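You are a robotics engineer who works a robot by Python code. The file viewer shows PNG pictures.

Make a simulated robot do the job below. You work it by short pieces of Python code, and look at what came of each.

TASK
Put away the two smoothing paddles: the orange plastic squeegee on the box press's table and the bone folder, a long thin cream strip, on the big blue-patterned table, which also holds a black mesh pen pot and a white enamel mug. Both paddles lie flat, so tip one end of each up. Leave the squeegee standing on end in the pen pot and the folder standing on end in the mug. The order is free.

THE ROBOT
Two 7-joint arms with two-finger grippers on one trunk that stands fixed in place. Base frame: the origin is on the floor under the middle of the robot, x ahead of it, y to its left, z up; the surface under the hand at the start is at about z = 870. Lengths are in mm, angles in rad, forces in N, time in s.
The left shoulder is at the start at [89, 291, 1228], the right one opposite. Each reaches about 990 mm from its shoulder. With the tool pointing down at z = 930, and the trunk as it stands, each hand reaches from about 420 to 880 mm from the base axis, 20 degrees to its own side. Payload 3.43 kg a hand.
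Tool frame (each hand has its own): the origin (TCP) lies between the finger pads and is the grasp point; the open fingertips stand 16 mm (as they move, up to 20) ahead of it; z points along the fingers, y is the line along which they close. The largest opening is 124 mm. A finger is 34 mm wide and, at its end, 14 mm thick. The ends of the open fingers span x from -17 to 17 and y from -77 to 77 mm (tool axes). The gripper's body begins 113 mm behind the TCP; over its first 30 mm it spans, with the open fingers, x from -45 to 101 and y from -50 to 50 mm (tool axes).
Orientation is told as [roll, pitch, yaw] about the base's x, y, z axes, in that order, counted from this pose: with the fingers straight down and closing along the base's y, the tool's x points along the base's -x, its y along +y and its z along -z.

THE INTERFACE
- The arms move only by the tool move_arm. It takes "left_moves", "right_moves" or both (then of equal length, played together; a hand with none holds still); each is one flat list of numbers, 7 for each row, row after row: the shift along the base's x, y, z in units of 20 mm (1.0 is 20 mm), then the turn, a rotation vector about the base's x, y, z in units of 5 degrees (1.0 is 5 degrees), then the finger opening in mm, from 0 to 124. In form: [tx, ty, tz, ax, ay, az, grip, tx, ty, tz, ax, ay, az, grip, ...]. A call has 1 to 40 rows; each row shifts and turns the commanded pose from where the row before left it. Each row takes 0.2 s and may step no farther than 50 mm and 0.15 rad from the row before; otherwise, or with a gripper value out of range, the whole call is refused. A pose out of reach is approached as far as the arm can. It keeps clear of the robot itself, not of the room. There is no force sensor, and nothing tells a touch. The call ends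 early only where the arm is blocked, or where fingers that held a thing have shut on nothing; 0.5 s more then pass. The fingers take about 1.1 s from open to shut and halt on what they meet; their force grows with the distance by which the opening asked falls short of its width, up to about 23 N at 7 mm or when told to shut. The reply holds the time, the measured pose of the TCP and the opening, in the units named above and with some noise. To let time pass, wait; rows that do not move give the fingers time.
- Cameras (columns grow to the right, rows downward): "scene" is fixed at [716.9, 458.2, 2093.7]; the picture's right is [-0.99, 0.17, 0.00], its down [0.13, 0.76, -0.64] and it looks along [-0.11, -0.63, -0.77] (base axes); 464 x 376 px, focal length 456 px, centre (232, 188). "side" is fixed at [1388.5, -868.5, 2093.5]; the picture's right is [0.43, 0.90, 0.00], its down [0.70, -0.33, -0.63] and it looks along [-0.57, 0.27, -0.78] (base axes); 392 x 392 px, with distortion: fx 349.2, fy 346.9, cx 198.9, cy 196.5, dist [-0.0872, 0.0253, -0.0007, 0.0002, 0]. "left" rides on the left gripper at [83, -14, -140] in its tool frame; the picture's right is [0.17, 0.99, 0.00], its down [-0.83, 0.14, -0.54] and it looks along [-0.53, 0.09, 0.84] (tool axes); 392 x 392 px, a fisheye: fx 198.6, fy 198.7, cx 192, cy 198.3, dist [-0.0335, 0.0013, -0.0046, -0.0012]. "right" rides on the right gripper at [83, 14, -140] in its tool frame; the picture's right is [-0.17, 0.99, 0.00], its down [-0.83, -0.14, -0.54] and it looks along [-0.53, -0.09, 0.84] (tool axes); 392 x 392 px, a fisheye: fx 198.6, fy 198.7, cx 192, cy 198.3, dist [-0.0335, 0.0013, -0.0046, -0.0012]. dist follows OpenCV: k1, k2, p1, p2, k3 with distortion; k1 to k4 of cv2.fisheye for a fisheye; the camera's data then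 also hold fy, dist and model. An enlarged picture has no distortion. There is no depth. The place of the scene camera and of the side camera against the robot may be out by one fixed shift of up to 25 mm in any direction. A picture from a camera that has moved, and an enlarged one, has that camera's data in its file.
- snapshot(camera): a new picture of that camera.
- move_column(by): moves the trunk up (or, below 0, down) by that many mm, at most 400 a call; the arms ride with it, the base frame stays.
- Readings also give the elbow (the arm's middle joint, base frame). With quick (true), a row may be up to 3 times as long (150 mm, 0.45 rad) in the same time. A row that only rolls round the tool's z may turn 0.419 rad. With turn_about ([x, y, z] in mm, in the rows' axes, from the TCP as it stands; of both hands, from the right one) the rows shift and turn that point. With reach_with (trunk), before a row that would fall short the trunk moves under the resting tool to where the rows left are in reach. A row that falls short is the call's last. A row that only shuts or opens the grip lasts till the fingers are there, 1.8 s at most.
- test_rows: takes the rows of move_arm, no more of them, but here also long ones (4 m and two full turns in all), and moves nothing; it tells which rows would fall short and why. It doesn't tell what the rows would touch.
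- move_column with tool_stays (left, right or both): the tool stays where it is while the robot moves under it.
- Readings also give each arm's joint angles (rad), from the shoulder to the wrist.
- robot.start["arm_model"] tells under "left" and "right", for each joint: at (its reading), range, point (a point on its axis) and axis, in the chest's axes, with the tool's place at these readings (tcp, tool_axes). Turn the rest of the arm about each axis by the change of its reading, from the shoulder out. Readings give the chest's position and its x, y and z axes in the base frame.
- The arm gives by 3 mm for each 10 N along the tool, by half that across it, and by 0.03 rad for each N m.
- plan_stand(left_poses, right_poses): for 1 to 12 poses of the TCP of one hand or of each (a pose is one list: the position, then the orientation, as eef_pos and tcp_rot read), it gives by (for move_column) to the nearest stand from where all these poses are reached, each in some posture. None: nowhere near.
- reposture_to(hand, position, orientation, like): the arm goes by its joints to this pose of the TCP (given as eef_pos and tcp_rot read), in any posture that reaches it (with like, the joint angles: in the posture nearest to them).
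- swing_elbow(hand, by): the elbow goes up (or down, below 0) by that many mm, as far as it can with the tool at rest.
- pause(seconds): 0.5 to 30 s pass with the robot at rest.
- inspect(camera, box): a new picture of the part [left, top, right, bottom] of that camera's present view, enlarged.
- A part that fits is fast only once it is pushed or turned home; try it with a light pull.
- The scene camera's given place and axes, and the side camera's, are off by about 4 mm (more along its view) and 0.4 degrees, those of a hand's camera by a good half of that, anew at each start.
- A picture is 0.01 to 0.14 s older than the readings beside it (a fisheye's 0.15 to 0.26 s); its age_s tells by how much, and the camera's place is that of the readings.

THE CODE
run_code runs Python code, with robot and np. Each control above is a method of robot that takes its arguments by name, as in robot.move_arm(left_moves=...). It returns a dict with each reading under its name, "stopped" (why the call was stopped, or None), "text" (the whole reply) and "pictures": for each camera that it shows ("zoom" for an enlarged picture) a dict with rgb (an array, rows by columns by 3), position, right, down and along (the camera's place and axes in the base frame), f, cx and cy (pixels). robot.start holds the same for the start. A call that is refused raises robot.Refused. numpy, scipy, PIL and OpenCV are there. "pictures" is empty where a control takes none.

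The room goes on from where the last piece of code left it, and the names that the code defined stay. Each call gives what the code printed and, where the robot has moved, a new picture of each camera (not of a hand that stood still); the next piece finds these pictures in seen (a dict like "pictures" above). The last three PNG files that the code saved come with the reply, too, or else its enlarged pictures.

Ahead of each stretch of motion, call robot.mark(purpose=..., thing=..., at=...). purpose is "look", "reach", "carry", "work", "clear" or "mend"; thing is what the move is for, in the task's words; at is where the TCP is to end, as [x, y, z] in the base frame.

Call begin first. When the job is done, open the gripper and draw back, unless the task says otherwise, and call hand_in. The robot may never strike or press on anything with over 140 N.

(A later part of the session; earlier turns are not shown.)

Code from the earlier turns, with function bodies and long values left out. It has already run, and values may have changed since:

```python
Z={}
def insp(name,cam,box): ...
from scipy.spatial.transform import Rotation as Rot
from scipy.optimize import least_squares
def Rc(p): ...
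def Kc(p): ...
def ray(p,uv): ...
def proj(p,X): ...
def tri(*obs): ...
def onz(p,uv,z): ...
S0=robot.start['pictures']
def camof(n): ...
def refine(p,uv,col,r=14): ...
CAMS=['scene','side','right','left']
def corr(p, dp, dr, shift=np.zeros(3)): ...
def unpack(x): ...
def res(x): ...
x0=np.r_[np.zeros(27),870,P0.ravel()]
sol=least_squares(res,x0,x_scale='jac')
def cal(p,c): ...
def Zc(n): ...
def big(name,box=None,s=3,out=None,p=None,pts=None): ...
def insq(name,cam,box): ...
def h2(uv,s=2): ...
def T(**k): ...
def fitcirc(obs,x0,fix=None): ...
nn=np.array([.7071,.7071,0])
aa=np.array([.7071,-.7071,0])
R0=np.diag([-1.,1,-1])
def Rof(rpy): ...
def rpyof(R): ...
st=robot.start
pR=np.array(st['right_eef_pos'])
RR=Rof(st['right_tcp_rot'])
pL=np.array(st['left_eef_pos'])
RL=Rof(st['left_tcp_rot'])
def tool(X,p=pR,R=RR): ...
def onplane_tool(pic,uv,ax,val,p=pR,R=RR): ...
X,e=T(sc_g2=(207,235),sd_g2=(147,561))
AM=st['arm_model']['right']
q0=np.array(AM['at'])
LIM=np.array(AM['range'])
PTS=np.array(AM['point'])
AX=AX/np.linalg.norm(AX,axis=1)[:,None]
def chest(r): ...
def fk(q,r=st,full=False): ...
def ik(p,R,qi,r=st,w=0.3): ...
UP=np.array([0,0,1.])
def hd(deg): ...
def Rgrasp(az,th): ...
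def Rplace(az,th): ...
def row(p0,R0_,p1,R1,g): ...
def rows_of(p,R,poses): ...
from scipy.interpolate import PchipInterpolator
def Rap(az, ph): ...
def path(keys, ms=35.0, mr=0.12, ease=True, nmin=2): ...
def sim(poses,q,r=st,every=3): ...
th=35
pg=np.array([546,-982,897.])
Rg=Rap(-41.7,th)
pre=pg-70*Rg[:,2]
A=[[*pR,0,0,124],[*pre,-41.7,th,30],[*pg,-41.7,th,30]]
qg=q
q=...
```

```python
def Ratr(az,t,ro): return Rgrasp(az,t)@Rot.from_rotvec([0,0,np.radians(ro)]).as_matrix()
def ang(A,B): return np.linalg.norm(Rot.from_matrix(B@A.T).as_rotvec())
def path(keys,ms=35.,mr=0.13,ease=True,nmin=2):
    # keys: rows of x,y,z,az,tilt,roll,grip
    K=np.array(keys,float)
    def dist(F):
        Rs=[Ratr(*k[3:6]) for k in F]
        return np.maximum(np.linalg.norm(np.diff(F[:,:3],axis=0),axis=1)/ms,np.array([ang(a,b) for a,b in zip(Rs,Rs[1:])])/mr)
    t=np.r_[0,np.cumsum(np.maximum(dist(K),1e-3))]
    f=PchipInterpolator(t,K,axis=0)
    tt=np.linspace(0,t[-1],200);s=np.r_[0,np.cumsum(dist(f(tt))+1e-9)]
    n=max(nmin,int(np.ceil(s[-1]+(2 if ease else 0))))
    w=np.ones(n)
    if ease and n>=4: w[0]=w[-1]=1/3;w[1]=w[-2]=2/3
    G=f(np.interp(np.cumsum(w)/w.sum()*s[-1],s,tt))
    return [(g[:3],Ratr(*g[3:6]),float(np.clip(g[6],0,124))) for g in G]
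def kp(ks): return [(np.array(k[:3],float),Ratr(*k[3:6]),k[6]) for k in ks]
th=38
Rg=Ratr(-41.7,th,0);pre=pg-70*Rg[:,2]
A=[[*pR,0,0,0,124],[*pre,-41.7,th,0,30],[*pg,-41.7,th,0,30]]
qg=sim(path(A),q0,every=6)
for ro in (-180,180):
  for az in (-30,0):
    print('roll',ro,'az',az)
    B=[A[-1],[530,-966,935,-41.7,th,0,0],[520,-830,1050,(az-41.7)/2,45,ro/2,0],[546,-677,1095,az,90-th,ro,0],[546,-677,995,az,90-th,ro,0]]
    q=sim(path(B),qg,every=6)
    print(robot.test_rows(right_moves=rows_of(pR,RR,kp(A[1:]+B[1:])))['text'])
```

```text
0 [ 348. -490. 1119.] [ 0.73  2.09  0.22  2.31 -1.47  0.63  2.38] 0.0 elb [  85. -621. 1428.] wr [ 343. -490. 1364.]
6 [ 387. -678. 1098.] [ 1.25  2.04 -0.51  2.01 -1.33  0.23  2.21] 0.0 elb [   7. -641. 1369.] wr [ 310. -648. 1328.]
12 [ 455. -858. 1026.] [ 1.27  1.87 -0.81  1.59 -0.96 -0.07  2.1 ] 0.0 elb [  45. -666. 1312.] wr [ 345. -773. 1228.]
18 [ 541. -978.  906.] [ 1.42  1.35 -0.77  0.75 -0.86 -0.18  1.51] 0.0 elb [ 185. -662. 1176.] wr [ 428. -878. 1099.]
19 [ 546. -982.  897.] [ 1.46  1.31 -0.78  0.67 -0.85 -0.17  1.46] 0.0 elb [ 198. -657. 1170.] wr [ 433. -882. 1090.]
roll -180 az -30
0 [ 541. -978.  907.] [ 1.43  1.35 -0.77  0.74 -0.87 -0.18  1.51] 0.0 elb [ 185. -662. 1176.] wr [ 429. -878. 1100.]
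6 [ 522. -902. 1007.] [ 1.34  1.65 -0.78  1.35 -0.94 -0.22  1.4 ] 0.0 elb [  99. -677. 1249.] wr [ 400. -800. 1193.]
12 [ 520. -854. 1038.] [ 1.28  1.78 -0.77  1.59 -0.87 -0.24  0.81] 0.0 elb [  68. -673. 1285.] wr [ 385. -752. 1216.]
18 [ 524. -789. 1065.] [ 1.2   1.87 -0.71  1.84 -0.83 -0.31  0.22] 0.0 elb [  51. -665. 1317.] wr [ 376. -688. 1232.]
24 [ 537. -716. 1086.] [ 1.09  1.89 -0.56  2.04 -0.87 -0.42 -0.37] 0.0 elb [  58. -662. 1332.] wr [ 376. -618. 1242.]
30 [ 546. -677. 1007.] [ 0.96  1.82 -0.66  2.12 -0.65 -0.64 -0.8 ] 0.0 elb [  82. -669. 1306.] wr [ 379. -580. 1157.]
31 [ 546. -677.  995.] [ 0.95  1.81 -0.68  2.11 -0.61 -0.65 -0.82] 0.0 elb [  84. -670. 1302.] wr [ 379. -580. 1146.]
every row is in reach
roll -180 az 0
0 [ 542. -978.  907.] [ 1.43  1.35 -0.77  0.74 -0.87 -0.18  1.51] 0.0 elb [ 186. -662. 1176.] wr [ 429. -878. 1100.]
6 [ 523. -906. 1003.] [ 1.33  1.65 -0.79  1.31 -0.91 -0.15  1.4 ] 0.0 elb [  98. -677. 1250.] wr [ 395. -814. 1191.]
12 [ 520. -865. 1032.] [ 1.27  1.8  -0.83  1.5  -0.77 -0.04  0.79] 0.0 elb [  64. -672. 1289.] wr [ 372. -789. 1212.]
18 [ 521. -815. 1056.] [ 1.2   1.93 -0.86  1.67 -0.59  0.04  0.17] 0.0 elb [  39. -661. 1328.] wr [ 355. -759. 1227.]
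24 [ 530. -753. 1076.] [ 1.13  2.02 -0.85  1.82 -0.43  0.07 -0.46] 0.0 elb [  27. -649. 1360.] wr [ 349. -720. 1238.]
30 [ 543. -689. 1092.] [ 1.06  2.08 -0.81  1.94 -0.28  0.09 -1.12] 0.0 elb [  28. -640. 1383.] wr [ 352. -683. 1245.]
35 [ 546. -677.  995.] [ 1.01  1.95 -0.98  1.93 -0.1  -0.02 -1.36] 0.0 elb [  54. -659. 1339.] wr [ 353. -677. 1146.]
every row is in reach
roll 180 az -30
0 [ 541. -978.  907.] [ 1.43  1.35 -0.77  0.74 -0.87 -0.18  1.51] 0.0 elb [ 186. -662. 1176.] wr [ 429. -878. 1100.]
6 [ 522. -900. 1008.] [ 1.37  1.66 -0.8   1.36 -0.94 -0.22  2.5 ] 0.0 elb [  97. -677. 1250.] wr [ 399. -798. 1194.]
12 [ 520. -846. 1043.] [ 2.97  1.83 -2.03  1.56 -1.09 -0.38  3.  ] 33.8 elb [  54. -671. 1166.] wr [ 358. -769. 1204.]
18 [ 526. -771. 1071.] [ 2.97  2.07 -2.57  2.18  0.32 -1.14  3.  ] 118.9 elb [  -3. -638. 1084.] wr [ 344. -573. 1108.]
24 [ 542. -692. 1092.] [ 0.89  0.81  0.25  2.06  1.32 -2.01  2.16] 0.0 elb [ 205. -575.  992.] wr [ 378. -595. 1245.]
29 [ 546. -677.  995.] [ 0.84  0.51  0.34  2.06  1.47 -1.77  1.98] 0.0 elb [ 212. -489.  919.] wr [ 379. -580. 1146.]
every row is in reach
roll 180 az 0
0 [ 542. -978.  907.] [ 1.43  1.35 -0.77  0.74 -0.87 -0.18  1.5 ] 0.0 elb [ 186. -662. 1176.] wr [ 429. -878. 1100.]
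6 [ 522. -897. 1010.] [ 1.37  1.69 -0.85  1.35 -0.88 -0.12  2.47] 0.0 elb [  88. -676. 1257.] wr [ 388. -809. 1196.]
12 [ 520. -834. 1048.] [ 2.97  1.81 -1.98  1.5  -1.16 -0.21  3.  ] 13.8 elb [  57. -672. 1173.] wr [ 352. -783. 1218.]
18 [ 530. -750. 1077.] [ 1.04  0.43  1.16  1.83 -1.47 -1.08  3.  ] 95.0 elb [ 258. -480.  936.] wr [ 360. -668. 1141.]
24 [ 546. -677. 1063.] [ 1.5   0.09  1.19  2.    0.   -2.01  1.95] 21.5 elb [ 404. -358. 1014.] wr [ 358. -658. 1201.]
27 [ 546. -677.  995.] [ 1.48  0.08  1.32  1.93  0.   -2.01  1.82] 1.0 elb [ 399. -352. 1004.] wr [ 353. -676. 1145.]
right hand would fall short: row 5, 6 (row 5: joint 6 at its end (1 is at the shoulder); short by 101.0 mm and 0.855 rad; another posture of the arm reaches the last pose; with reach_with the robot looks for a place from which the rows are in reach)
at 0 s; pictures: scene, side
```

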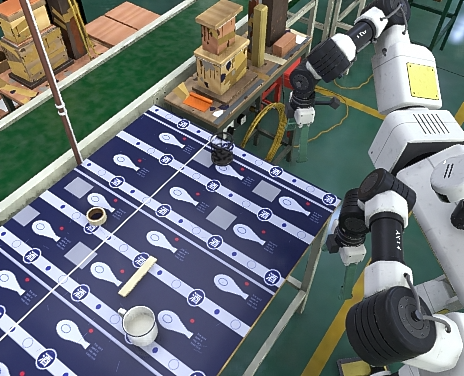

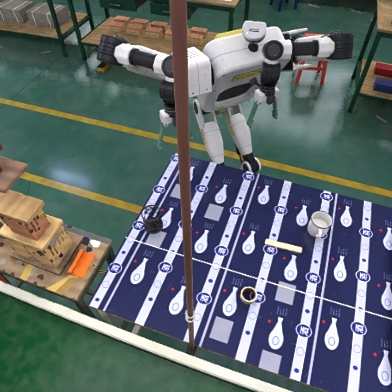

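```python
th=35
Rg=Ratr(-41.7,th,0);pre=pg-70*Rg[:,2]
A=[[*pR,0,0,0,124],[*pre,-41.7,th,0,30],[*pg,-41.7,th,0,30]]
B=[A[-1],[530,-966,935,-41.7,th,0,0],[520,-830,1050,-41.7,45,-90,0],[546,-677,1095,-41.7,90-th,-180,0],[546,-677,995,-41.7,90-th,-180,0],[516,-650,1040,-41.7,90-th,-180,40]]
qg=sim(path(A),q0,every=60);qp=sim(path(B),qg,every=60)
pf=np.array([840,-268,890.])
for tf in (10,15,25,35,45):
  for opt in (1,2):
    if opt==1:
        Cc=[B[-1],[680,-470,1030,0,40,-90,50],[*(pf-70*Ratr(47.6,tf,0)[:,2]),47.6,tf,0,50],[*pf,47.6,tf,0,50]]
        D=[Cc[-1],[820,-270,950,47.6,tf+5,0,0],[830,-170,1080,30,50,-90,0],[862,-63,1110,15,90-tf,-180,0],[862,-63,1000,15,90-tf,-180,0]]
    else:
        Cc=[B[-1],[680,-470,1030,0,40,-180,50],[*(pf-70*Ratr(47.6,tf,0)[:,2]),47.6,tf,-180,50],[*pf,47.6,tf,-180,50]]
        D=[Cc[-1],[820,-270,950,47.6,tf+5,-180,0],[830,-170,1080,40,50,-90,0],[862,-63,1110,35,90-tf,0,0],[862,-63,1000,35,90-tf,0,0]]
    print('tf',tf,'opt',opt)
    q=sim(path(Cc),qp,every=60);q=sim(path(D),q,every=60)
    print(robot.test_rows(right_moves=rows_of(pR,RR,kp(A[1:]+B[1:]+Cc[1:]+D[1:])))['text'])
```

```text
0 [ 348. -490. 1119.] [ 0.73  2.1   0.22  2.31 -1.47  0.63  2.38] 0.0 elb [  86. -621. 1428.] wr [ 343. -490. 1364.]
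19 [ 546. -982.  897.] [ 1.55  1.23 -0.65  0.48 -0.94 -0.28  1.24] 0.0 elb [ 227. -647. 1169.] wr [ 441. -889. 1098.]
0 [ 542. -978.  907.] [ 1.5   1.27 -0.63  0.57 -0.97 -0.28  1.31] 0.0 elb [ 212. -653. 1171.] wr [ 437. -885. 1108.]
32 [ 516. -650. 1040.] [ 2.7   1.57 -2.02  2.27 -1.47 -0.87 -0.24] 1.7 elb [ 120. -676. 1230.] wr [ 365. -518. 1180.]
tf 10 opt 1
0 [ 522. -645. 1040.] [ 2.7   1.55 -2.03  2.27 -1.46 -0.86 -0.18] 0.0 elb [ 126. -676. 1234.] wr [ 369. -514. 1181.]
22 [ 840. -268.  890.] [ 2.17  0.03 -2.57  0.34 -0.81  0.95  1.52] 7.4 elb [ 475. -286. 1216.] wr [ 800. -301. 1130.]
0 [ 836. -269.  901.] [ 2.19  0.04 -2.57  0.35 -0.83  0.97  1.51] 3.2 elb [ 475. -288. 1224.] wr [ 800. -303. 1141.]
30 [ 862.  -63. 1000.] [ 2.38  0.1  -2.57  1.46  0.11 -0.9  -0.69] 0.0 elb [ 468. -314. 1298.] wr [ 629. -125. 1043.]
right hand would fall short: row 9, 10, 11, 12, 13, 14 (row 9: joint 2 at its end (1 is at the shoulder); short by 95.0 mm and 0.367 rad; another posture of the arm reaches the last pose; with reach_with the robot looks for a place from which the rows are in reach)
tf 10 opt 2
0 [ 524. -642. 1040.] [ 2.7   1.55 -2.02  2.27 -1.45 -0.85 -0.25] 0.0 elb [ 127. -676. 1235.] wr [ 371. -514. 1182.]
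19 [ 840. -268.  890.] [ 2.17  0.03 -2.57  0.34 -0.81  0.95 -1.62] 7.3 elb [ 475. -286. 1216.] wr [ 800. -301. 1130.]
0 [ 836. -269.  901.] [ 2.19  0.04 -2.57  0.35 -0.83  0.97 -1.63] 3.2 elb [ 475. -288. 1224.] wr [ 800. -303. 1141.]
34 [ 862.  -63. 1000.] [ 1.56  0.46 -1.12  1.38 -0.11 -0.27  1.07] 0.0 elb [ 398. -437. 1047.] wr [ 664. -201. 1043.]
right hand would fall short: row 9, 10, 11, 12, 13, 14 (row 9: joint 2 at its end (1 is at the shoulder); short by 82.0 mm and 0.314 rad; another posture of the arm reaches the last pose; with reach_with the robot looks for a place from which the rows are in reach)
tf 15 opt 1
0 [ 522. -645. 1040.] [ 2.7   1.55 -2.03  2.27 -1.46 -0.86 -0.18] 0.0 elb [ 127. -676. 1235.] wr [ 370. -514. 1181.]
22 [ 840. -268.  890.] [ 2.16  0.07 -2.45  0.33 -0.85  0.9   1.43] 0.0 elb [ 475. -296. 1214.] wr [ 797. -315. 1127.]
0 [ 836. -269.  901.] [ 2.2   0.12 -2.33  0.43 -0.92  0.79  1.38] 0.0 elb [ 474. -314. 1233.] wr [ 791. -318. 1136.]
30 [ 862.  -63. 1000.] [ 2.44  0.08 -2.57  1.47 -0.03 -0.8  -0.56] 0.0 elb [ 464. -306. 1319.] wr [ 633. -124. 1063.]
right hand would fall short: row 9, 10, 11, 12, 13, 14 (row 9: joint 2 at its end (1 is at the shoulder); short by 79.0 mm and 0.314 rad; another posture of the arm reaches the last pose; with reach_with the robot looks for a place from which the rows are in reach)
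tf 15 opt 2
0 [ 524. -642. 1040.] [ 2.7   1.55 -2.02  2.27 -1.45 -0.85 -0.25] 0.0 elb [ 127. -676. 1235.] wr [ 371. -514. 1182.]
18 [ 840. -268.  890.] [ 2.19  0.1  -2.47  0.44 -0.77  0.87 -1.62] 0.0 elb [ 474. -310. 1229.] wr [ 797. -315. 1127.]
0 [ 836. -269.  901.] [ 2.24  0.15 -2.4   0.55 -0.81  0.79 -1.64] 0.0 elb [ 473. -328. 1247.] wr [ 791. -318. 1136.]
33 [ 862.  -63. 1000.] [ 1.63  0.47 -1.17  1.39 -0.21 -0.32  1.17] 0.0 elb [ 408. -441. 1070.] wr [ 668. -199. 1063.]
right hand would fall short: row 9, 10, 11, 12, 13, 14 (row 9: joint 2 at its end (1 is at the shoulder); short by 65.0 mm and 0.244 rad; another posture of the arm reaches the last pose; with reach_with the robot looks for a place from which the rows are in reach)
tf 25 opt 1
0 [ 522. -644. 1040.] [ 2.72  1.55 -2.05  2.27 -1.47 -0.85 -0.18] 0.0 elb [ 127. -676. 1235.] wr [ 370. -515. 1182.]
22 [ 840. -268.  890.] [ 2.15  0.33 -1.93  0.66 -0.93  0.46  1.26] 0.0 elb [ 463. -388. 1226.] wr [ 770. -344. 1112.]
0 [ 836. -269.  901.] [ 2.17  0.37 -1.9   0.74 -0.94  0.42  1.28] 0.0 elb [ 458. -404. 1232.] wr [ 764. -348. 1121.]
29 [ 862.  -63. 1000.] [ 2.44  0.14 -2.4   1.44 -0.26 -0.59 -0.57] 0.0 elb [ 461. -325. 1325.] wr [ 648. -120. 1103.]
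right hand would fall short: row 9, 10, 11, 12, 13, 14 (row 9: joint 2 at its end (1 is at the shoulder); short by 34.0 mm and 0.14 rad; another posture of the arm reaches the last pose; with reach_with the robot looks for a place from which the rows are in reach)
tf 25 opt 2
0 [ 524. -642. 1040.] [ 2.7   1.55 -2.02  2.27 -1.46 -0.85 -0.24] 0.0 elb [ 128. -676. 1235.] wr [ 371. -514. 1183.]
18 [ 840. -268.  890.] [ 2.22  0.34 -2.16  0.77 -0.74  0.56 -1.68] 0.0 elb [ 461. -393. 1244.] wr [ 770. -344. 1112.]
0 [ 836. -269.  901.] [ 2.24  0.37 -2.13  0.83 -0.75  0.53 -1.67] 0.0 elb [ 456. -407. 1253.] wr [ 764. -347. 1121.]
33 [ 862.  -63. 1000.] [ 1.72  0.44 -1.13  1.35 -0.5  -0.38  1.28] 0.0 elb [ 426. -429. 1097.] wr [ 680. -190. 1104.]
right hand would fall short: row 9, 10, 11, 12, 13, 14 (row 9: joint 2 at its end (1 is at the shoulder); short by 26.0 mm and 0.087 rad; another posture of the arm reaches the last pose; with reach_with the robot looks for a place from which the rows are in reach)
tf 35 opt 1
0 [ 522. -644. 1040.] [ 2.78  1.55 -2.1   2.27 -1.47 -0.85 -0.18] 0.1 elb [ 127. -676. 1236.] wr [ 370. -515. 1183.]
22 [ 840. -268.  890.] [ 2.12  0.51 -1.86  0.92 -0.73  0.37  1.34] 0.0 elb [ 439. -454. 1215.] wr [ 745. -372. 1091.]
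0 [ 836. -269.  901.] [ 2.13  0.55 -1.85  0.98 -0.73  0.35  1.35] 0.0 elb [ 434. -465. 1220.] wr [ 739. -375. 1099.]
29 [ 862.  -63. 1000.] [ 2.5   0.1  -2.4   1.36 -0.39 -0.34 -0.49] 0.0 elb [ 456. -307. 1345.] wr [ 668. -115. 1140.]
right hand would fall short: row 10, 13, 14 (row 10: joint 2 at its end (1 is at the shoulder); short by 29.0 mm and 0.0 rad; another posture of the arm reaches the last pose; with reach_with the robot looks for a place from which the rows are in reach)
tf 35 opt 2
0 [ 524. -642. 1040.] [ 2.7   1.55 -2.02  2.26 -1.46 -0.84 -0.24] 0.0 elb [ 129. -675. 1236.] wr [ 372. -514. 1184.]
18 [ 840. -268.  890.] [ 2.19  0.5  -2.05  0.97 -0.58  0.43 -1.66] 0.0 elb [ 440. -452. 1233.] wr [ 745. -372. 1091.]
0 [ 836. -269.  901.] [ 2.2   0.53 -2.04  1.02 -0.58  0.41 -1.66] 0.0 elb [ 435. -462. 1239.] wr [ 739. -375. 1099.]
32 [ 862.  -63. 1000.] [ 1.85  0.38 -1.17  1.24 -0.74 -0.37  1.41] 0.0 elb [ 446. -407. 1139.] wr [ 698. -178. 1140.]
right hand would fall short: row 10, 13, 14 (row 10: joint 2 at its end (1 is at the shoulder); short by 34.0 mm and 0.0 rad; another posture of the arm reaches the last pose; with reach_with the robot looks for a place from which the rows are in reach)
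tf 45 opt 1
0 [ 522. -644. 1040.] [ 2.81  1.55 -2.13  2.27 -1.47 -0.84 -0.18] 0.1 elb [ 128. -676. 1236.] wr [ 371. -515. 1183.]
22 [ 840. -268.  890.] [ 2.06  0.63 -1.84  1.06 -0.5   0.34  1.37] 0.0 elb [ 416. -494. 1197.] wr [ 723. -396. 1063.]
0 [ 836. -269.  901.] [ 2.07  0.66 -1.83  1.11 -0.5   0.33  1.38] 0.0 elb [ 411. -503. 1201.] wr [ 717. -399. 1071.]
28 [ 862.  -63. 1000.] [ 2.53  0.03 -2.44  1.23 -0.47 -0.05 -0.44] 0.0 elb [ 452. -281. 1357.] wr [ 695. -108. 1173.]
right hand would fall short: row 13, 14 (row 13: joint 2 at its end (1 is at the shoulder); short by 107.0 mm and 1.274 rad; another posture of the arm reaches the last pose; with reach_with the robot looks for a place from which the rows are in reach)
tf 45 opt 2
0 [ 524. -642. 1040.] [ 2.7   1.54 -2.02  2.26 -1.46 -0.84 -0.24] 0.0 elb [ 129. -675. 1236.] wr [ 372. -515. 1184.]
18 [ 840. -268.  890.] [ 2.12  0.62 -2.    1.08 -0.38  0.37 -1.66] 0.0 elb [ 419. -491. 1213.] wr [ 723. -396. 1063.]
0 [ 836. -269.  901.] [ 2.14  0.65 -1.99  1.13 -0.38  0.36 -1.66] 0.0 elb [ 414. -500. 1218.] wr [ 717. -399. 1071.]
32 [ 862.  -63. 1000.] [ 1.98  0.28 -1.23  1.06 -0.95 -0.3   1.49] 0.0 elb [ 464. -370. 1183.] wr [ 720. -162. 1173.]
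right hand would fall short: row 13, 14 (row 13: joint 2 at its end (1 is at the shoulder); short by 96.0 mm and 1.326 rad; another posture of the arm reaches the last pose; with reach_with the robot looks for a place from which the rows are in reach)
at 0 s; pictures: scene, side
```

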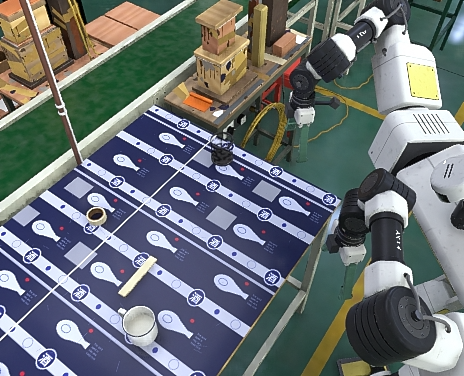

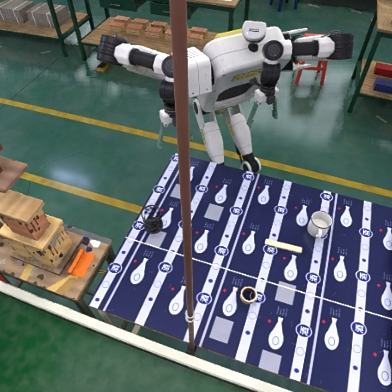

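```python
cur=[*pR,0,0,0,124]
last=st
def go(keys,ms=35.,mr=0.13,ease=True,nmin=2,test=False,**kw):
    global cur,last
    poses=path([cur]+[list(k) for k in keys],ms,mr,ease,nmin)
    rows=rows_of(np.array(cur[:3],float),Ratr(*cur[3:6]),poses)
    t=robot.test_rows(right_moves=rows)['text'];print(len(poses),'rows:',t)
    if test or 'every row' not in t: return
    r=robot.move_arm(right_moves=rows,**kw);last=r
    cur=list(keys[-1]);rep(r);return r
def rep(r):
    print('stopped',r['stopped'],'t',r['time'])
    print('pos',r['right_eef_pos'],'err',np.array(r['right_eef_pos'])-cur[:3],'rot err deg',np.degrees(Rot.from_matrix(Rof(r['right_tcp_rot'])@Ratr(*cur[3:6]).T).as_rotvec()),'grip',r['right_gripper_width'])
    print('q',r['right_joint angles'],'elbow',r['right_elbow'],'chest',r['chest position'])
th=35
pg=np.array([545,-982,896.]);Rg=Ratr(-41.7,th,0);pre=pg-50*Rg[:,2]
robot.mark(purpose='reach',thing='orange plastic squeegee',at=[float(v) for v in pg])
go([[*pre,-41.7,th,0,26]],ms=40)
```

```text
16 rows: every row is in reach
stopped None t 4.3
pos [524.8, -963.1, 937.4] err [ 1.21 -0.18  0.44] rot err deg [-0.15  0.12 -0.14] grip 25.2
q [-0.176, 1.861, 0.072, 1.002, -0.515, 0.218, 2.204] elbow [189.6, -659.4, 1288.2] chest [71.9, -0.6, 1237.3]
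at 4 s; pictures: scene, right, side
```

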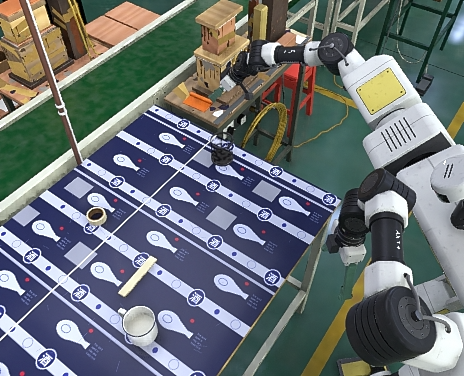

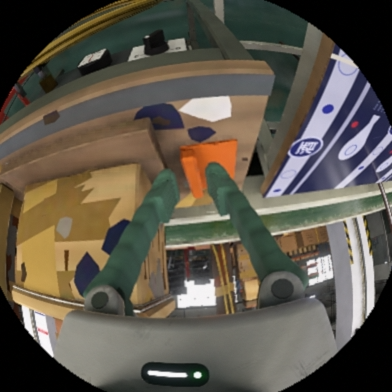

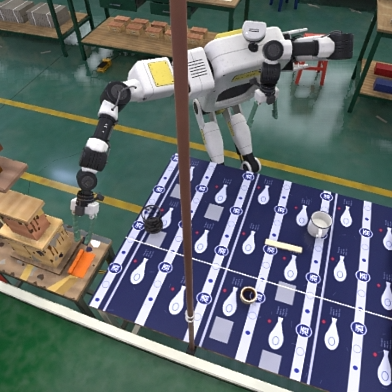

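```python
insq('r_g1','right',[150,110,250,210]);big('r_g1',s=2)
insq('sc_g1','scene',[180,62,244,120]);big('sc_g1',s=2)
insq('sd_g1','side',[52,212,118,278]);big('sd_g1',s=2)
print(Z['r_g1']['position'],seen['right']['position'])
```

```text
[ 424.9 -853.5 1003. ] [ 424.9 -853.5 1003. ]
at 4 s; pictures: r_g1_big.png, sc_g1_big.png, sd_g1_big.png
```

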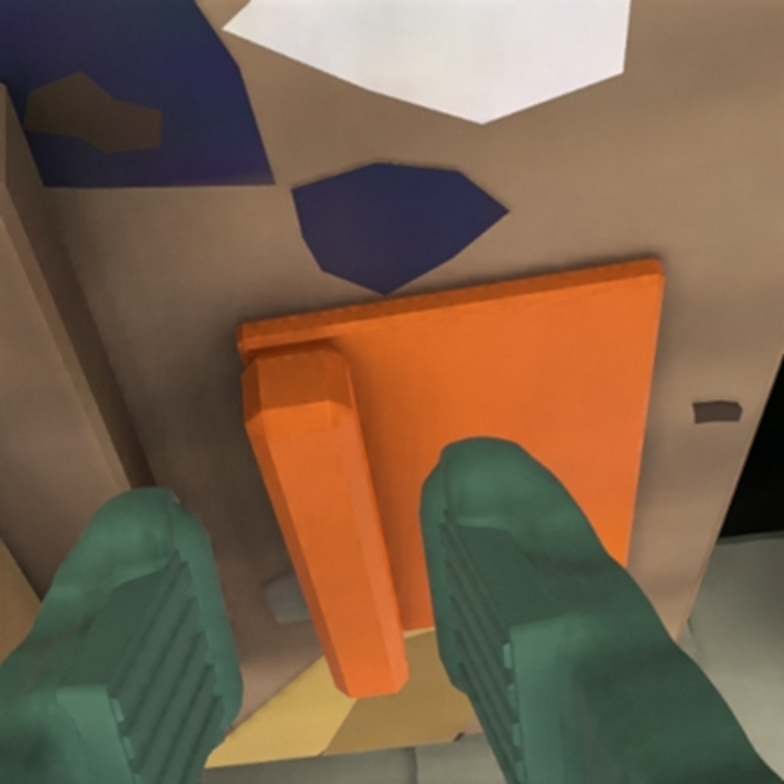

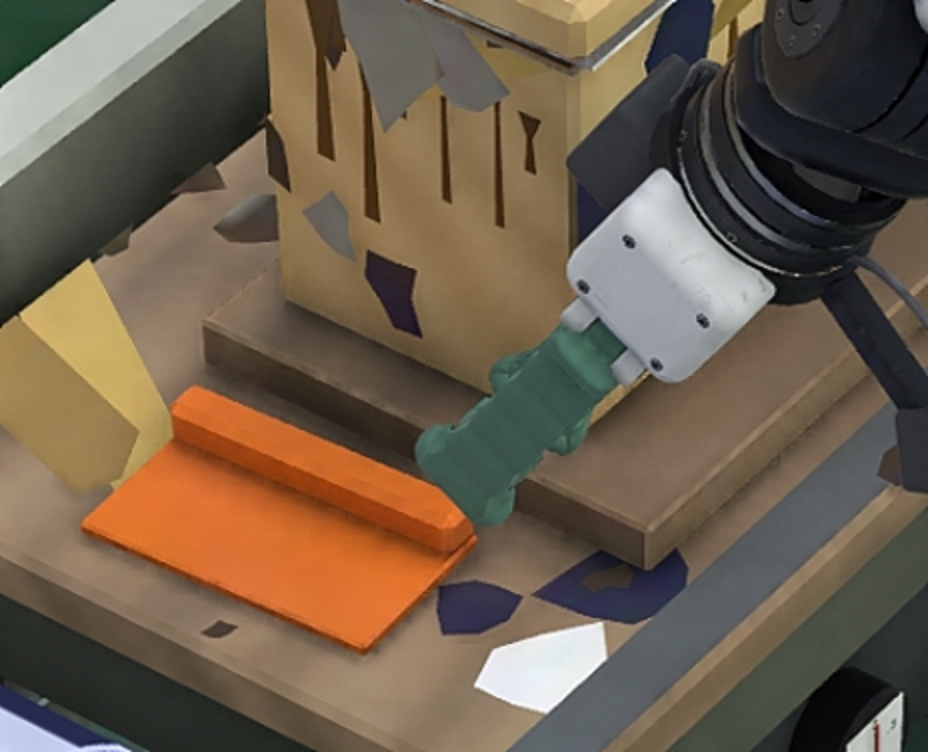

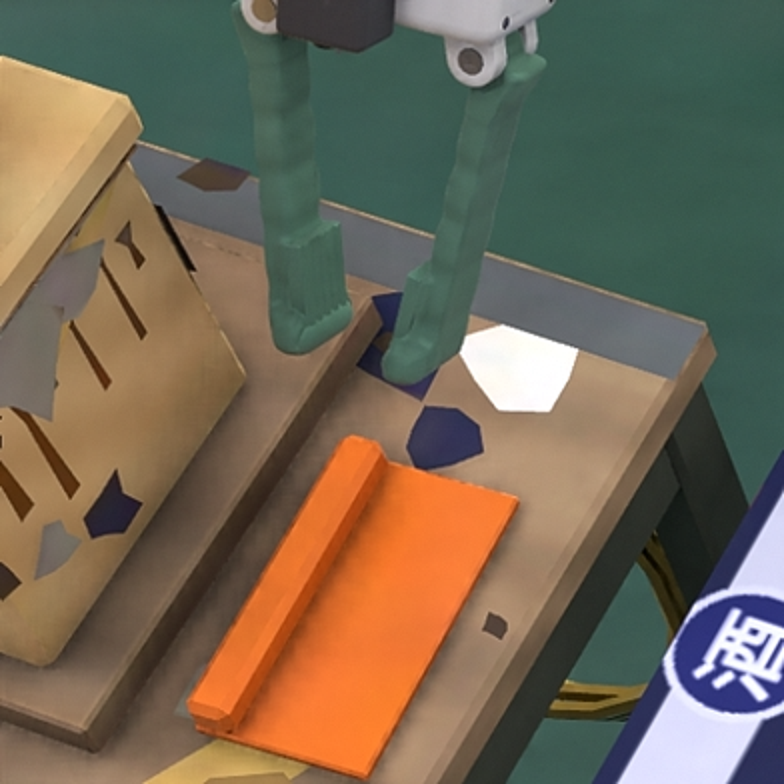

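```python
r1=last;p1=np.array(r1['right_eef_pos']);R1=Rof(r1['right_tcp_rot'])
F3={
'blade_far':dict(sc_sq2=(111,399),sd_sq2=(429,692),r_sq2=(510,497)),
'blade_near':dict(sc_sq2=(611,613),sd_sq2=(689,213),r_sq2=(569,306),r_g1=(663,277)),
'spot':dict(sc_sq2=(354,582),sd_sq2=(650,435),r_sq2=(591,397),r_g1=(717,411)),
'blue':dict(sc_sq2=(886,526),sd_sq2=(528,55),r_sq2=(410,183),r_g1=(292,189)),
'blue2':dict(sc_sq2=(745,592),sd_sq2=(631,133),r_sq2=(506,243),r_g1=(509,211)),
'white':dict(sc_sq2=(802,682),sd_sq2=(744,65),r_sq2=(569,218),r_g1=(623,72)),
'white2':dict(sc_sq2=(835,617),sd_sq2=(657,62),r_sq2=(507,206),r_g1=(483,124)),
'white3':dict(sc_g1=(602,622),sd_g1=(459,349),r_sq2=(412,118),r_g1=(223,29)),
'bigblue':dict(sc_g1=(533,595),sd_sq2=(524,45),r_sq2=(405,176),r_g1=(274,184)),
'plate_near_back':dict(sc_sq2=(805,422),r_sq2=(346,231),r_g1=(237,347)),
}
names3=list(F3)
X3=np.array([T(**F3[k])[0] for k in names3])
def res2(x):
    xa=x[:len(x0)];X=x[len(x0):].reshape(-1,3)
    r=list(res(xa));C_,s_,h_,_=unpack(xa);cache={}
    for k,Xk in zip(names3,X):
        for n,uv in F3[k].items():
            c=camof(n)
            if n not in cache: cache[n]=corr(Z[n],*C_[c],s_ if c in('scene','side') else np.zeros(3))
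            sig=(0.3 if c=='right' else 0.12)*Z[n]['f']/S0[c]['f']+0.2
            r+=list((proj(cache[n],Xk)[0]-np.array(h2(uv))-0.5)/sig)
    return np.array(r)
sol2=least_squares(res2,np.r_[sol.x,X3.ravel()],x_scale='jac')
C,sh,h,P=unpack(sol2.x[:len(x0)]);print(sol2.cost,sh,h)
for c in CAMS: print(c,C[c][0],np.degrees(C[c][1]))
for k,X in zip(names3,sol2.x[len(x0):].reshape(-1,3)): print(k,X,T(**F3[k])[1])
a_s=hd(-41.7);n_s=hd(48.3)
O=T(**F3['plate_near_back'])[0]
def sq(X): return np.array([(X-O)@a_s,(X-O)@n_s,X[2]])
for nm,uv,z in [('top near L',(265,430),888.5),('top near R',(333,422),888.5),('top far L',(350,697),888.5),('top far R',(396,693),888.5),('side L',(245,412),885.5),('side R',(354,402),885.5),('far L',(336,688),885.5),('far R',(408,678),885.5),('plinth',(3,185),888),('plinth2',(128,490),888)]:
    print(nm,sq(onz(Zc('r_g1'),h2(uv),z)))
print('tcp',sq(p1))
for nm,uv,x in [('Lin+',(205,530),11),('Rin+',(421,495),11),('Lin-',(243,700),-13),('Rin-',(442,660),-13),('Lpad',(110,686),12),('Rpad',(510,630),12),('Ltip',(150,488),14),('Rtip',(480,437),14)]:
    print(nm,onplane_tool(Zc('r_g1'),h2(uv),0,x,p1,R1))
X,e=T(sc_g1=(436,448),sd_g1=(405,362));print('tip end -x,+y',tool(X,p1,R1),e)
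X,e=T(sc_g1=(495,505),r_g1=(485,490));print('tip end +x,+y',tool(X,p1,R1),e)
X,e=T(sc_g1=(583,287),sd_g1=(506,24));print('screw',tool(X,p1,R1),e)
print(onplane_tool(Zc('sc_g1'),h2((656,364)),1,tool(X,p1,R1)[1],p1,R1))
print([onplane_tool(Zc('sd_g1'),h2(uv),0,-15,p1,R1) for uv in [(470,62),(262,10)]])
```

```text
27.708692535205458 [-1.48  7.36  3.6 ] 870.8331160219192
scene [ 0.87 -0.74  0.13] [ 0.14 -0.45  0.16]
side [ 1.25  0.39 -0.12] [-0.08  0.14 -0.19]
right [-0.41  0.79  0.5 ] [0.1  0.23 0.11]
left [ 0.63 -1.38 -0.76] [ 0.02 -0.01 -0.22]
blade_far [  658.87 -1012.89   874.29] [0.2, 0.2, 0.1]
blade_near [ 577.81 -940.68  874.31] [0.4, 0.4, 1.1, 0.3]
spot [ 620.93 -960.83  870.32] [0.4, 0.2, 0.2, 0.3]
blue [ 525.12 -961.1   870.35] [0.5, 0.6, 0.2, 0.3]
blue2 [ 552.42 -946.94  870.65] [0.6, 0.4, 0.2, 0.1]
white [ 546.21 -921.98  870.43] [0.2, 0.2, 0.2, 0.1]
white2 [ 537.95 -937.93  870.51] [0.1, 0.3, 0.4, 0.2]
white3 [ 503.28 -946.15  868.94] [1.0, 2.1, 0.7, 0.4]
bigblue [ 522.25 -961.31  870.62] [0.1, 0.4, 0.2, 0.2]
plate_near_back [ 536.25 -988.09  873.95] [0.6, 0.6, 0.4]
top near L [  1.27   2.54 888.5 ]
top near R [  1.99  12.54 888.5 ]
top far L [107.66   1.72 888.5 ]
top far R [109.02  11.64 888.5 ]
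side L [  0.34  -0.06 885.5 ]
side R [  2.22  15.92 885.5 ]
far L [108.73  -1.21 885.5 ]
far R [108.78  14.63 885.5 ]
plinth [-54.08 -17.06 888.  ]
plinth2 [ 12.45 -21.2  888.  ]
tcp [-25.12  10.77 937.4 ]
Lin+ [ 11.   -12.93  14.6 ]
Rin+ [11.   13.39 15.06]
Lin- [-13.   -13.05  13.38]
Rin- [-13.    13.01  16.19]
Lpad [ 12.   -19.77 -20.3 ]
Rpad [ 12.    20.23 -20.65]
Ltip [ 14.   -19.92  22.8 ]
Rtip [14.   21.46 22.48]
tip end -x,+y [-12.35  21.67  10.39] [0.4, 0.4]
tip end +x,+y [12.45 20.74 10.46] [0.1, 0.1]
screw [ -15.09   49.88 -120.86] [0.1, 0.1]
[  14.68   49.88 -121.28]
[array([ -15.  ,   38.14, -104.46]), array([ -15.  ,  -38.39, -104.21])]
at 4 s; pictures: none, as the robot has not moved
```

```python
pg=O+9.5*a_s+7.6*n_s;pg[2]=897.6
print(pg)
robot.mark(purpose='reach',thing='orange plastic squeegee',at=[float(v) for v in pg])
go([[*pg,-42.1,th,0,26]],ms=18)
def grip(g):
    global last
    r=robot.move_arm(right_moves=[0,0,0,0,0,0,g]);cur[6]=g;last=r;rep(r);return r
if last['stopped'] is None and np.abs(np.array(last['right_eef_pos'])-pg).max()<2.5:
    grip(0)
insq('r_g2','right',[140,120,260,240]);big('r_g2',s=2)
insq('sc_g3','scene',[180,72,234,120]);big('sc_g3',s=2)
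insq('sd_g3','side',[56,226,108,278]);big('sd_g3',s=2)
```

```text
[ 548.54 -988.49  897.6 ]
5 rows: every row is in reach
stopped None t 5.8
pos [550.7, -989.2, 897.5] err [ 2.16 -0.71 -0.1 ] rot err deg [-0.    0.07 -0.22] grip 24.9
q [-0.705, 1.969, 0.281, 0.705, -0.288, 0.405, 2.405] elbow [247.1, -641.9, 1242.8] chest [71.8, -0.3, 1237.3]
stopped None t 6.5
pos [549.5, -990.3, 897.9] err [ 0.96 -1.81  0.3 ] rot err deg [-0.04  0.1  -0.19] grip 16.0
q [-0.696, 1.967, 0.278, 0.712, -0.291, 0.401, 2.4] elbow [245.9, -646.8, 1245.3] chest [72.0, -0.5, 1237.3]
at 7 s; pictures: scene, right, side, r_g2_big.png, sc_g3_big.png, sd_g3_big.png
```

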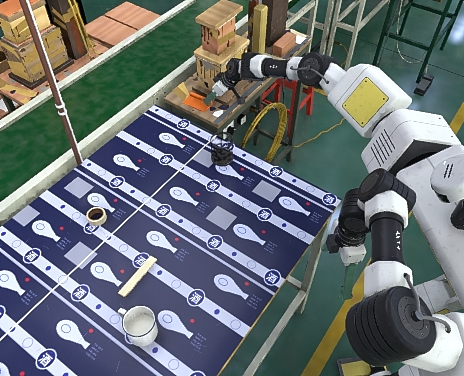

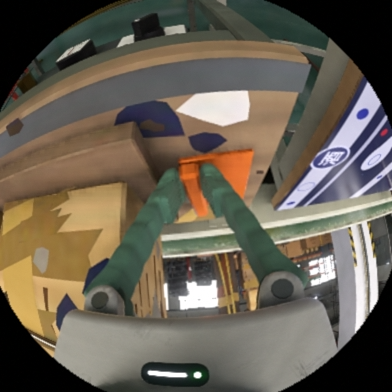

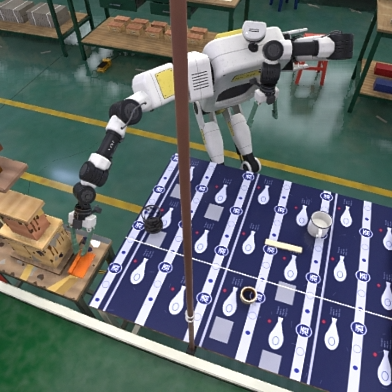

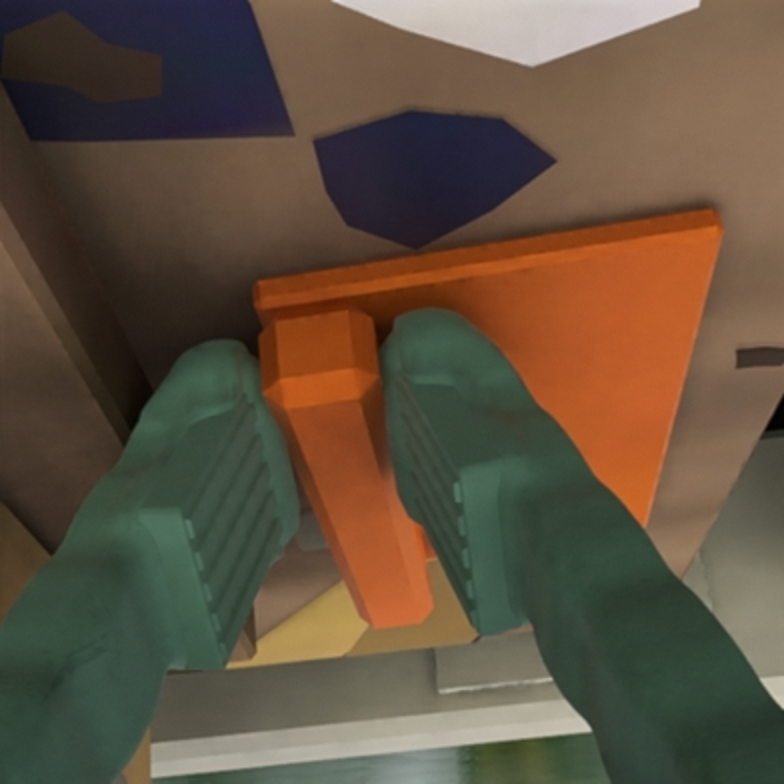

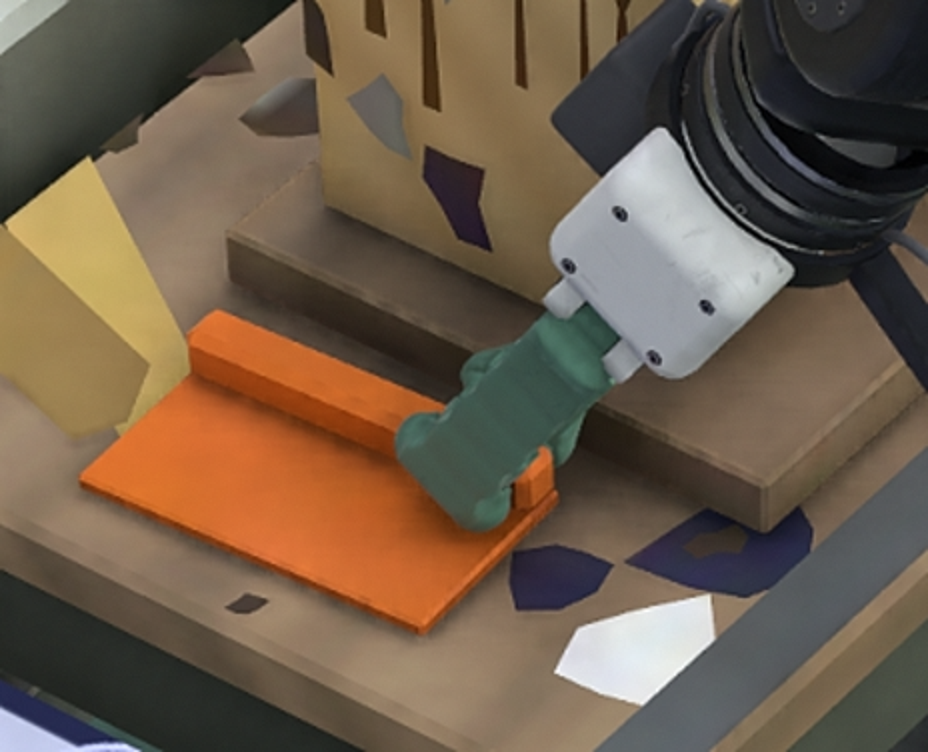

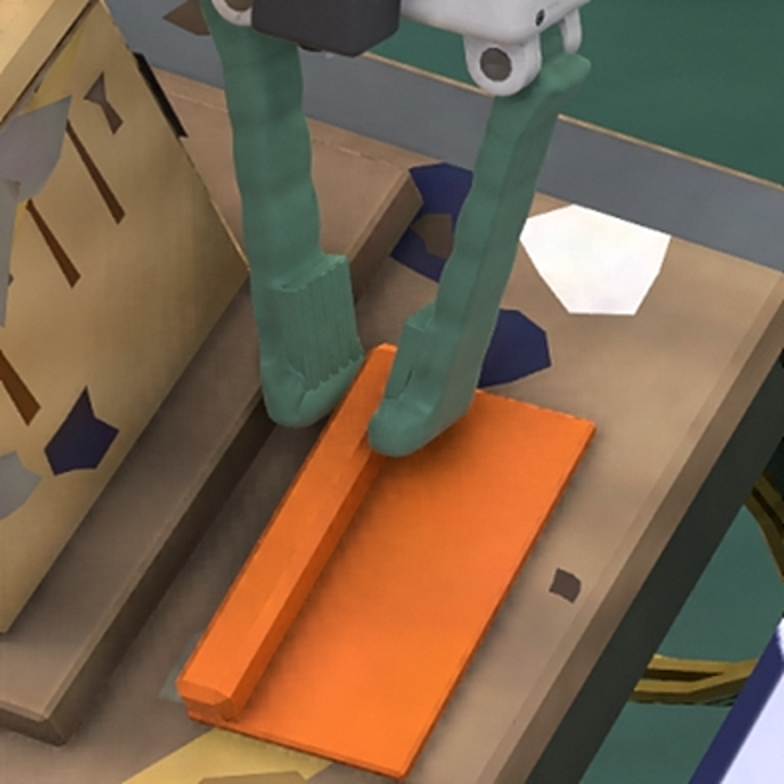

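```python
r2=last;p2=np.array(r2['right_eef_pos']);R2=Rof(r2['right_tcp_rot'])
potfit=fitcirc({'sc_pot2':[(465,82),(264,215),(662,215),(465,361),(325,122),(605,122),(325,318),(605,318)],'sd_pot2':[(370,110),(157,280),(556,255),(345,430),(225,157),(500,155),(490,380),(215,392)]},[545,-675,965,40]);print(potfit)
k1=[531,-960,965,-42.1,30,0,0]
go([k1,[520,-830,1055,-42,45,-90,0],[560,-660,1095,-42,55,-180,0],[560,-660,1000,-42,55,-180,0]],test=True)
robot.mark(purpose='carry',thing='orange plastic squeegee',at=[560.,-660.,995.])
go([k1],ms=22)
insq('r_g4','right',[140,120,260,240]);big('r_g4',s=2)
insq('sc_g4','scene',[176,56,246,120]);big('sc_g4',s=2)
insq('sd_g4','side',[50,206,120,276]);big('sd_g4',s=2)
```

```text
(array([ 546.08, -678.17,  964.73,   39.14]), np.float64(0.7647152965331045))
32 rows: every row is in reach
6 rows: every row is in reach
stopped None t 8.2
pos [533.6, -961.0, 964.8] err [ 2.6 -1.  -0.2] rot err deg [-0.24 -0.12 -0.13] grip 16.0
q [-0.274, 1.96, 0.11, 0.873, -0.588, 0.4, 2.236] elbow [218.8, -645.7, 1305.9] chest [71.9, -0.6, 1237.3]
at 8 s; pictures: scene, right, side, r_g4_big.png, sc_g4_big.png, sd_g4_big.png
```

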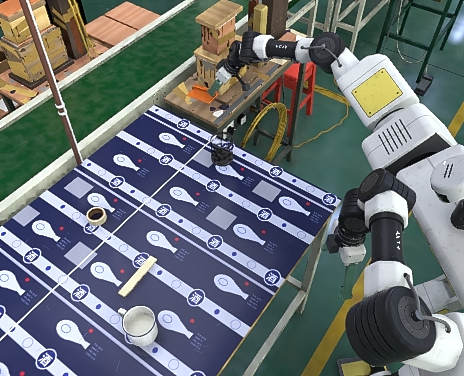

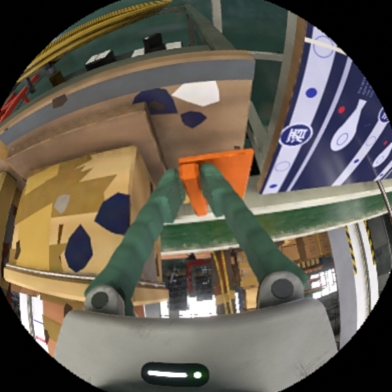

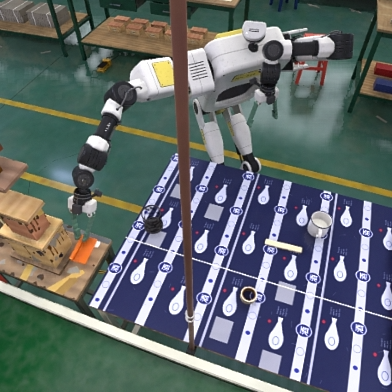

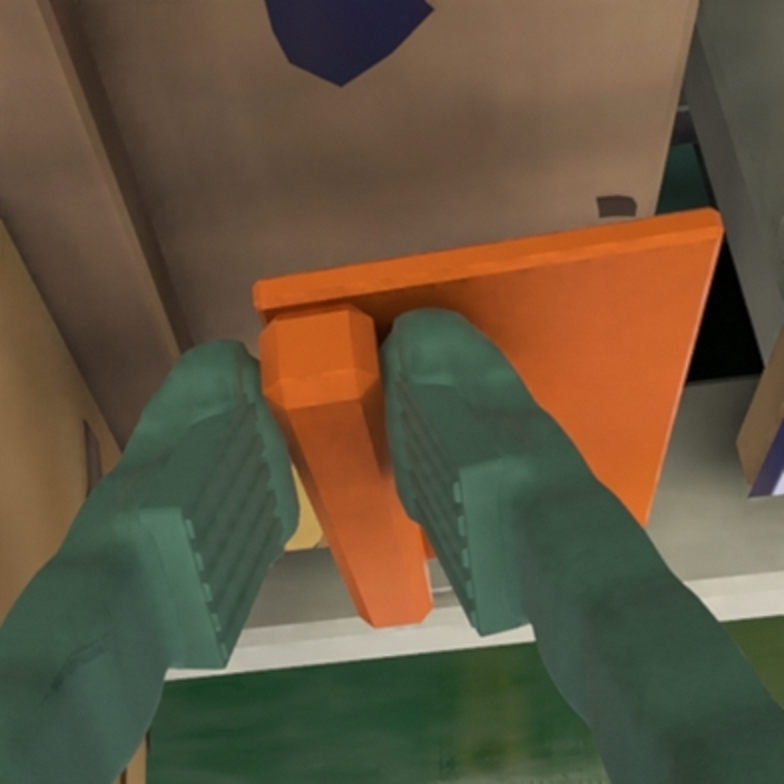

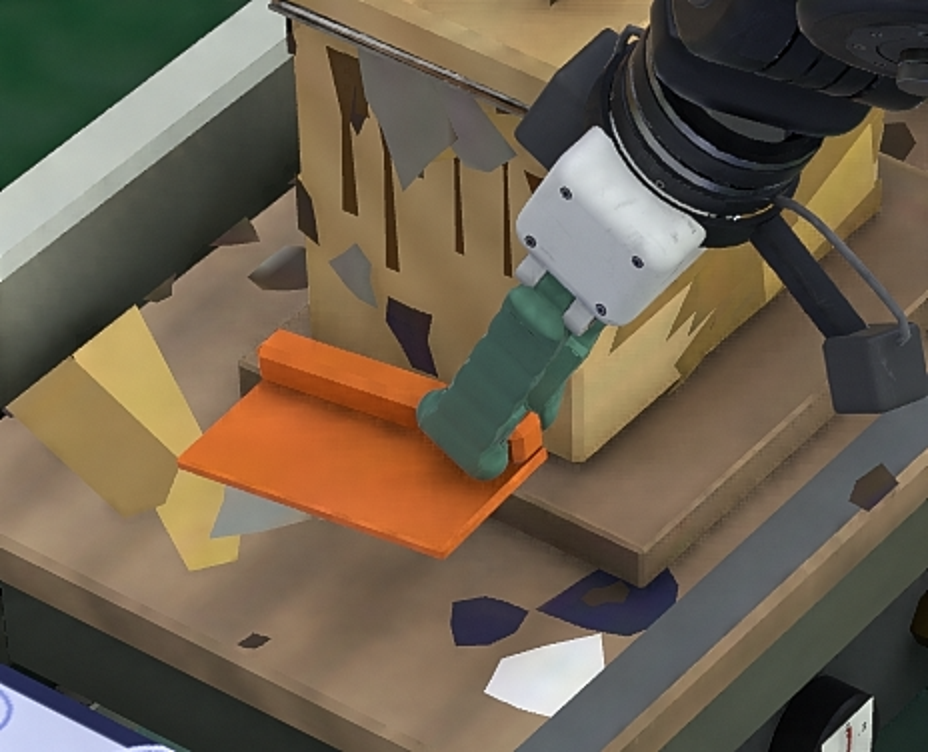

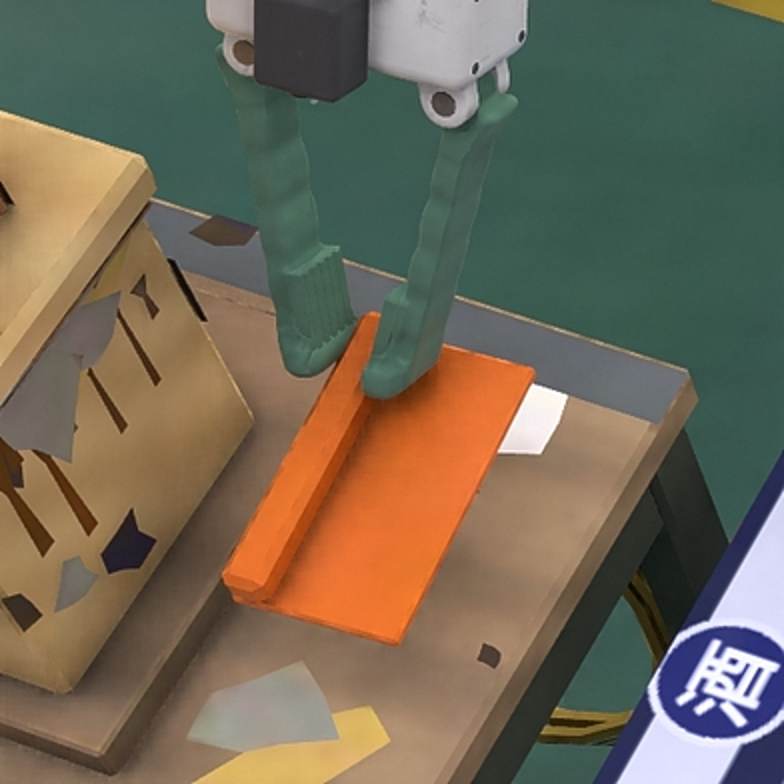

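```python
a2=hd(-42.0);n2=hd(48.0)
def sqpt(s,w,hh):
    X=O+s*a2+w*n2;X[2]=870.4+hh;return R2.T@(X-p2)
SQP=np.array([sqpt(s,w,hh) for s in (0,110) for w,hh in [(0,0),(63,0),(63,4),(16,4),(16,18),(0,18)]])
potc=potfit[0][:2]
azp=-50
Rp=Ratr(azp,55,-180)
print('axis',Rp@(sqpt(110,0,0)-sqpt(0,0,0))/110)
foot=sqpt(110,31.5,8)
pab=np.r_[potc,968+16]-Rp@foot;print(pab)
keys=[[528,-850,1060,-45,42,-75,0],[pab[0]-4,pab[1]-22,pab[2]+14,azp,54,-165,0],[*pab,azp,55,-180,0]]
poses=path([cur]+keys,35,0.14)
dense=np.array([sqpt(s,w,hh) for s in np.linspace(0,110,12) for w,hh in [(0,0),(16,0),(32,0),(48,0),(63,0),(0,18),(16,18)]])
mn=[]
for p,R,g in poses:
    W=p+dense@R.T
    d=np.hypot(np.maximum(np.linalg.norm(W[:,:2]-potc,axis=1)-41,0),np.maximum(W[:,2]-968,0)).min()
    cam=p+R@np.array([100,14,-135])
    mn.append(d);print(round(d),round((W@nn).min()),'cam a,n',round(cam@aa),round(cam@nn),end=' | ')
if min(mn)>12:
    go(keys,35,0.14)
    insq('r_p1','right',[110,110,280,280]);big('r_p1',s=2)
    insq('sc_p1','scene',[180,98,260,172]);big('sc_p1',s=2)
    insq('sd_p1','side',[118,176,182,240]);big('sd_p1',s=2)
```

```text
axis [-0. -0. -1.]
[ 552.84 -647.2  1082.51]
186 -310 cam a,n 896 -300 | 179 -308 cam a,n 890 -304 | 169 -304 cam a,n 882 -311 | 160 -299 cam a,n 876 -317 | 152 -294 cam a,n 870 -321 | 145 -288 cam a,n 866 -325 | 138 -281 cam a,n 862 -326 | 129 -273 cam a,n 860 -327 | 118 -265 cam a,n 857 -325 | 105 -256 cam a,n 855 -322 | 91 -245 cam a,n 853 -316 | 76 -233 cam a,n 850 -306 | 61 -227 cam a,n 846 -293 | 47 -221 cam a,n 842 -278 | 34 -213 cam a,n 837 -260 | 23 -204 cam a,n 832 -240 | 14 -194 cam a,n 827 -218 | 9 -183 cam a,n 821 -195 | 11 -172 cam a,n 815 -171 | 15 -160 cam a,n 810 -146 | 19 -149 cam a,n 804 -123 | 20 -137 cam a,n 799 -99 | 17 -129 cam a,n 796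 -84 | 16 -125 cam a,n 794 -76 |
at 8 s; pictures: none, as the robot has not moved
```

```python
keys=[[524,-855,1078,-45,42,-80,0],[pab[0]-4,pab[1]-26,pab[2]+24,azp,54,-165,0],[*pab,azp,55,-180,0]]
poses=path([cur]+keys,35,0.14)
mn=[]
for p,R,g in poses:
    W=p+dense@R.T
    mn.append(np.hypot(np.maximum(np.linalg.norm(W[:,:2]-potc,axis=1)-41,0),np.maximum(W[:,2]-968,0)).min())
print(np.round(mn))
if min(mn)>14:
    go(keys,35,0.14)
    insq('r_p1','right',[110,110,280,280]);big('r_p1',s=2)
    insq('sc_p1','scene',[180,98,260,172]);big('sc_p1',s=2)
    insq('sd_p1','side',[118,176,182,240]);big('sd_p1',s=2)
```

```text
[187. 181. 173. 166. 160. 155. 150. 142. 131. 118. 104.  89.  75.  62.  49.  38.  29.  23.  22.  25.  29.  27.  19.  16.]
24 rows: every row is in reach
stopped stopped in row 24 (right hand): the held thing left the tool; the commanded pose is now the measured one t 13.1
pos [552.8, -651.0, 1088.5] err [-0.04 -3.8   5.99] rot err deg [ 1.52 -1.61 -1.73] grip 0.1
q [0.19, 2.339, 0.037, 2.171, -1.025, -0.581, 0.281] elbow [214.1, -568.1, 1468.8] chest [71.9, 0.1, 1239.0]
at 14 s; pictures: scene, right, side, r_p1_big.png, sc_p1_big.png, sd_p1_big.png
```

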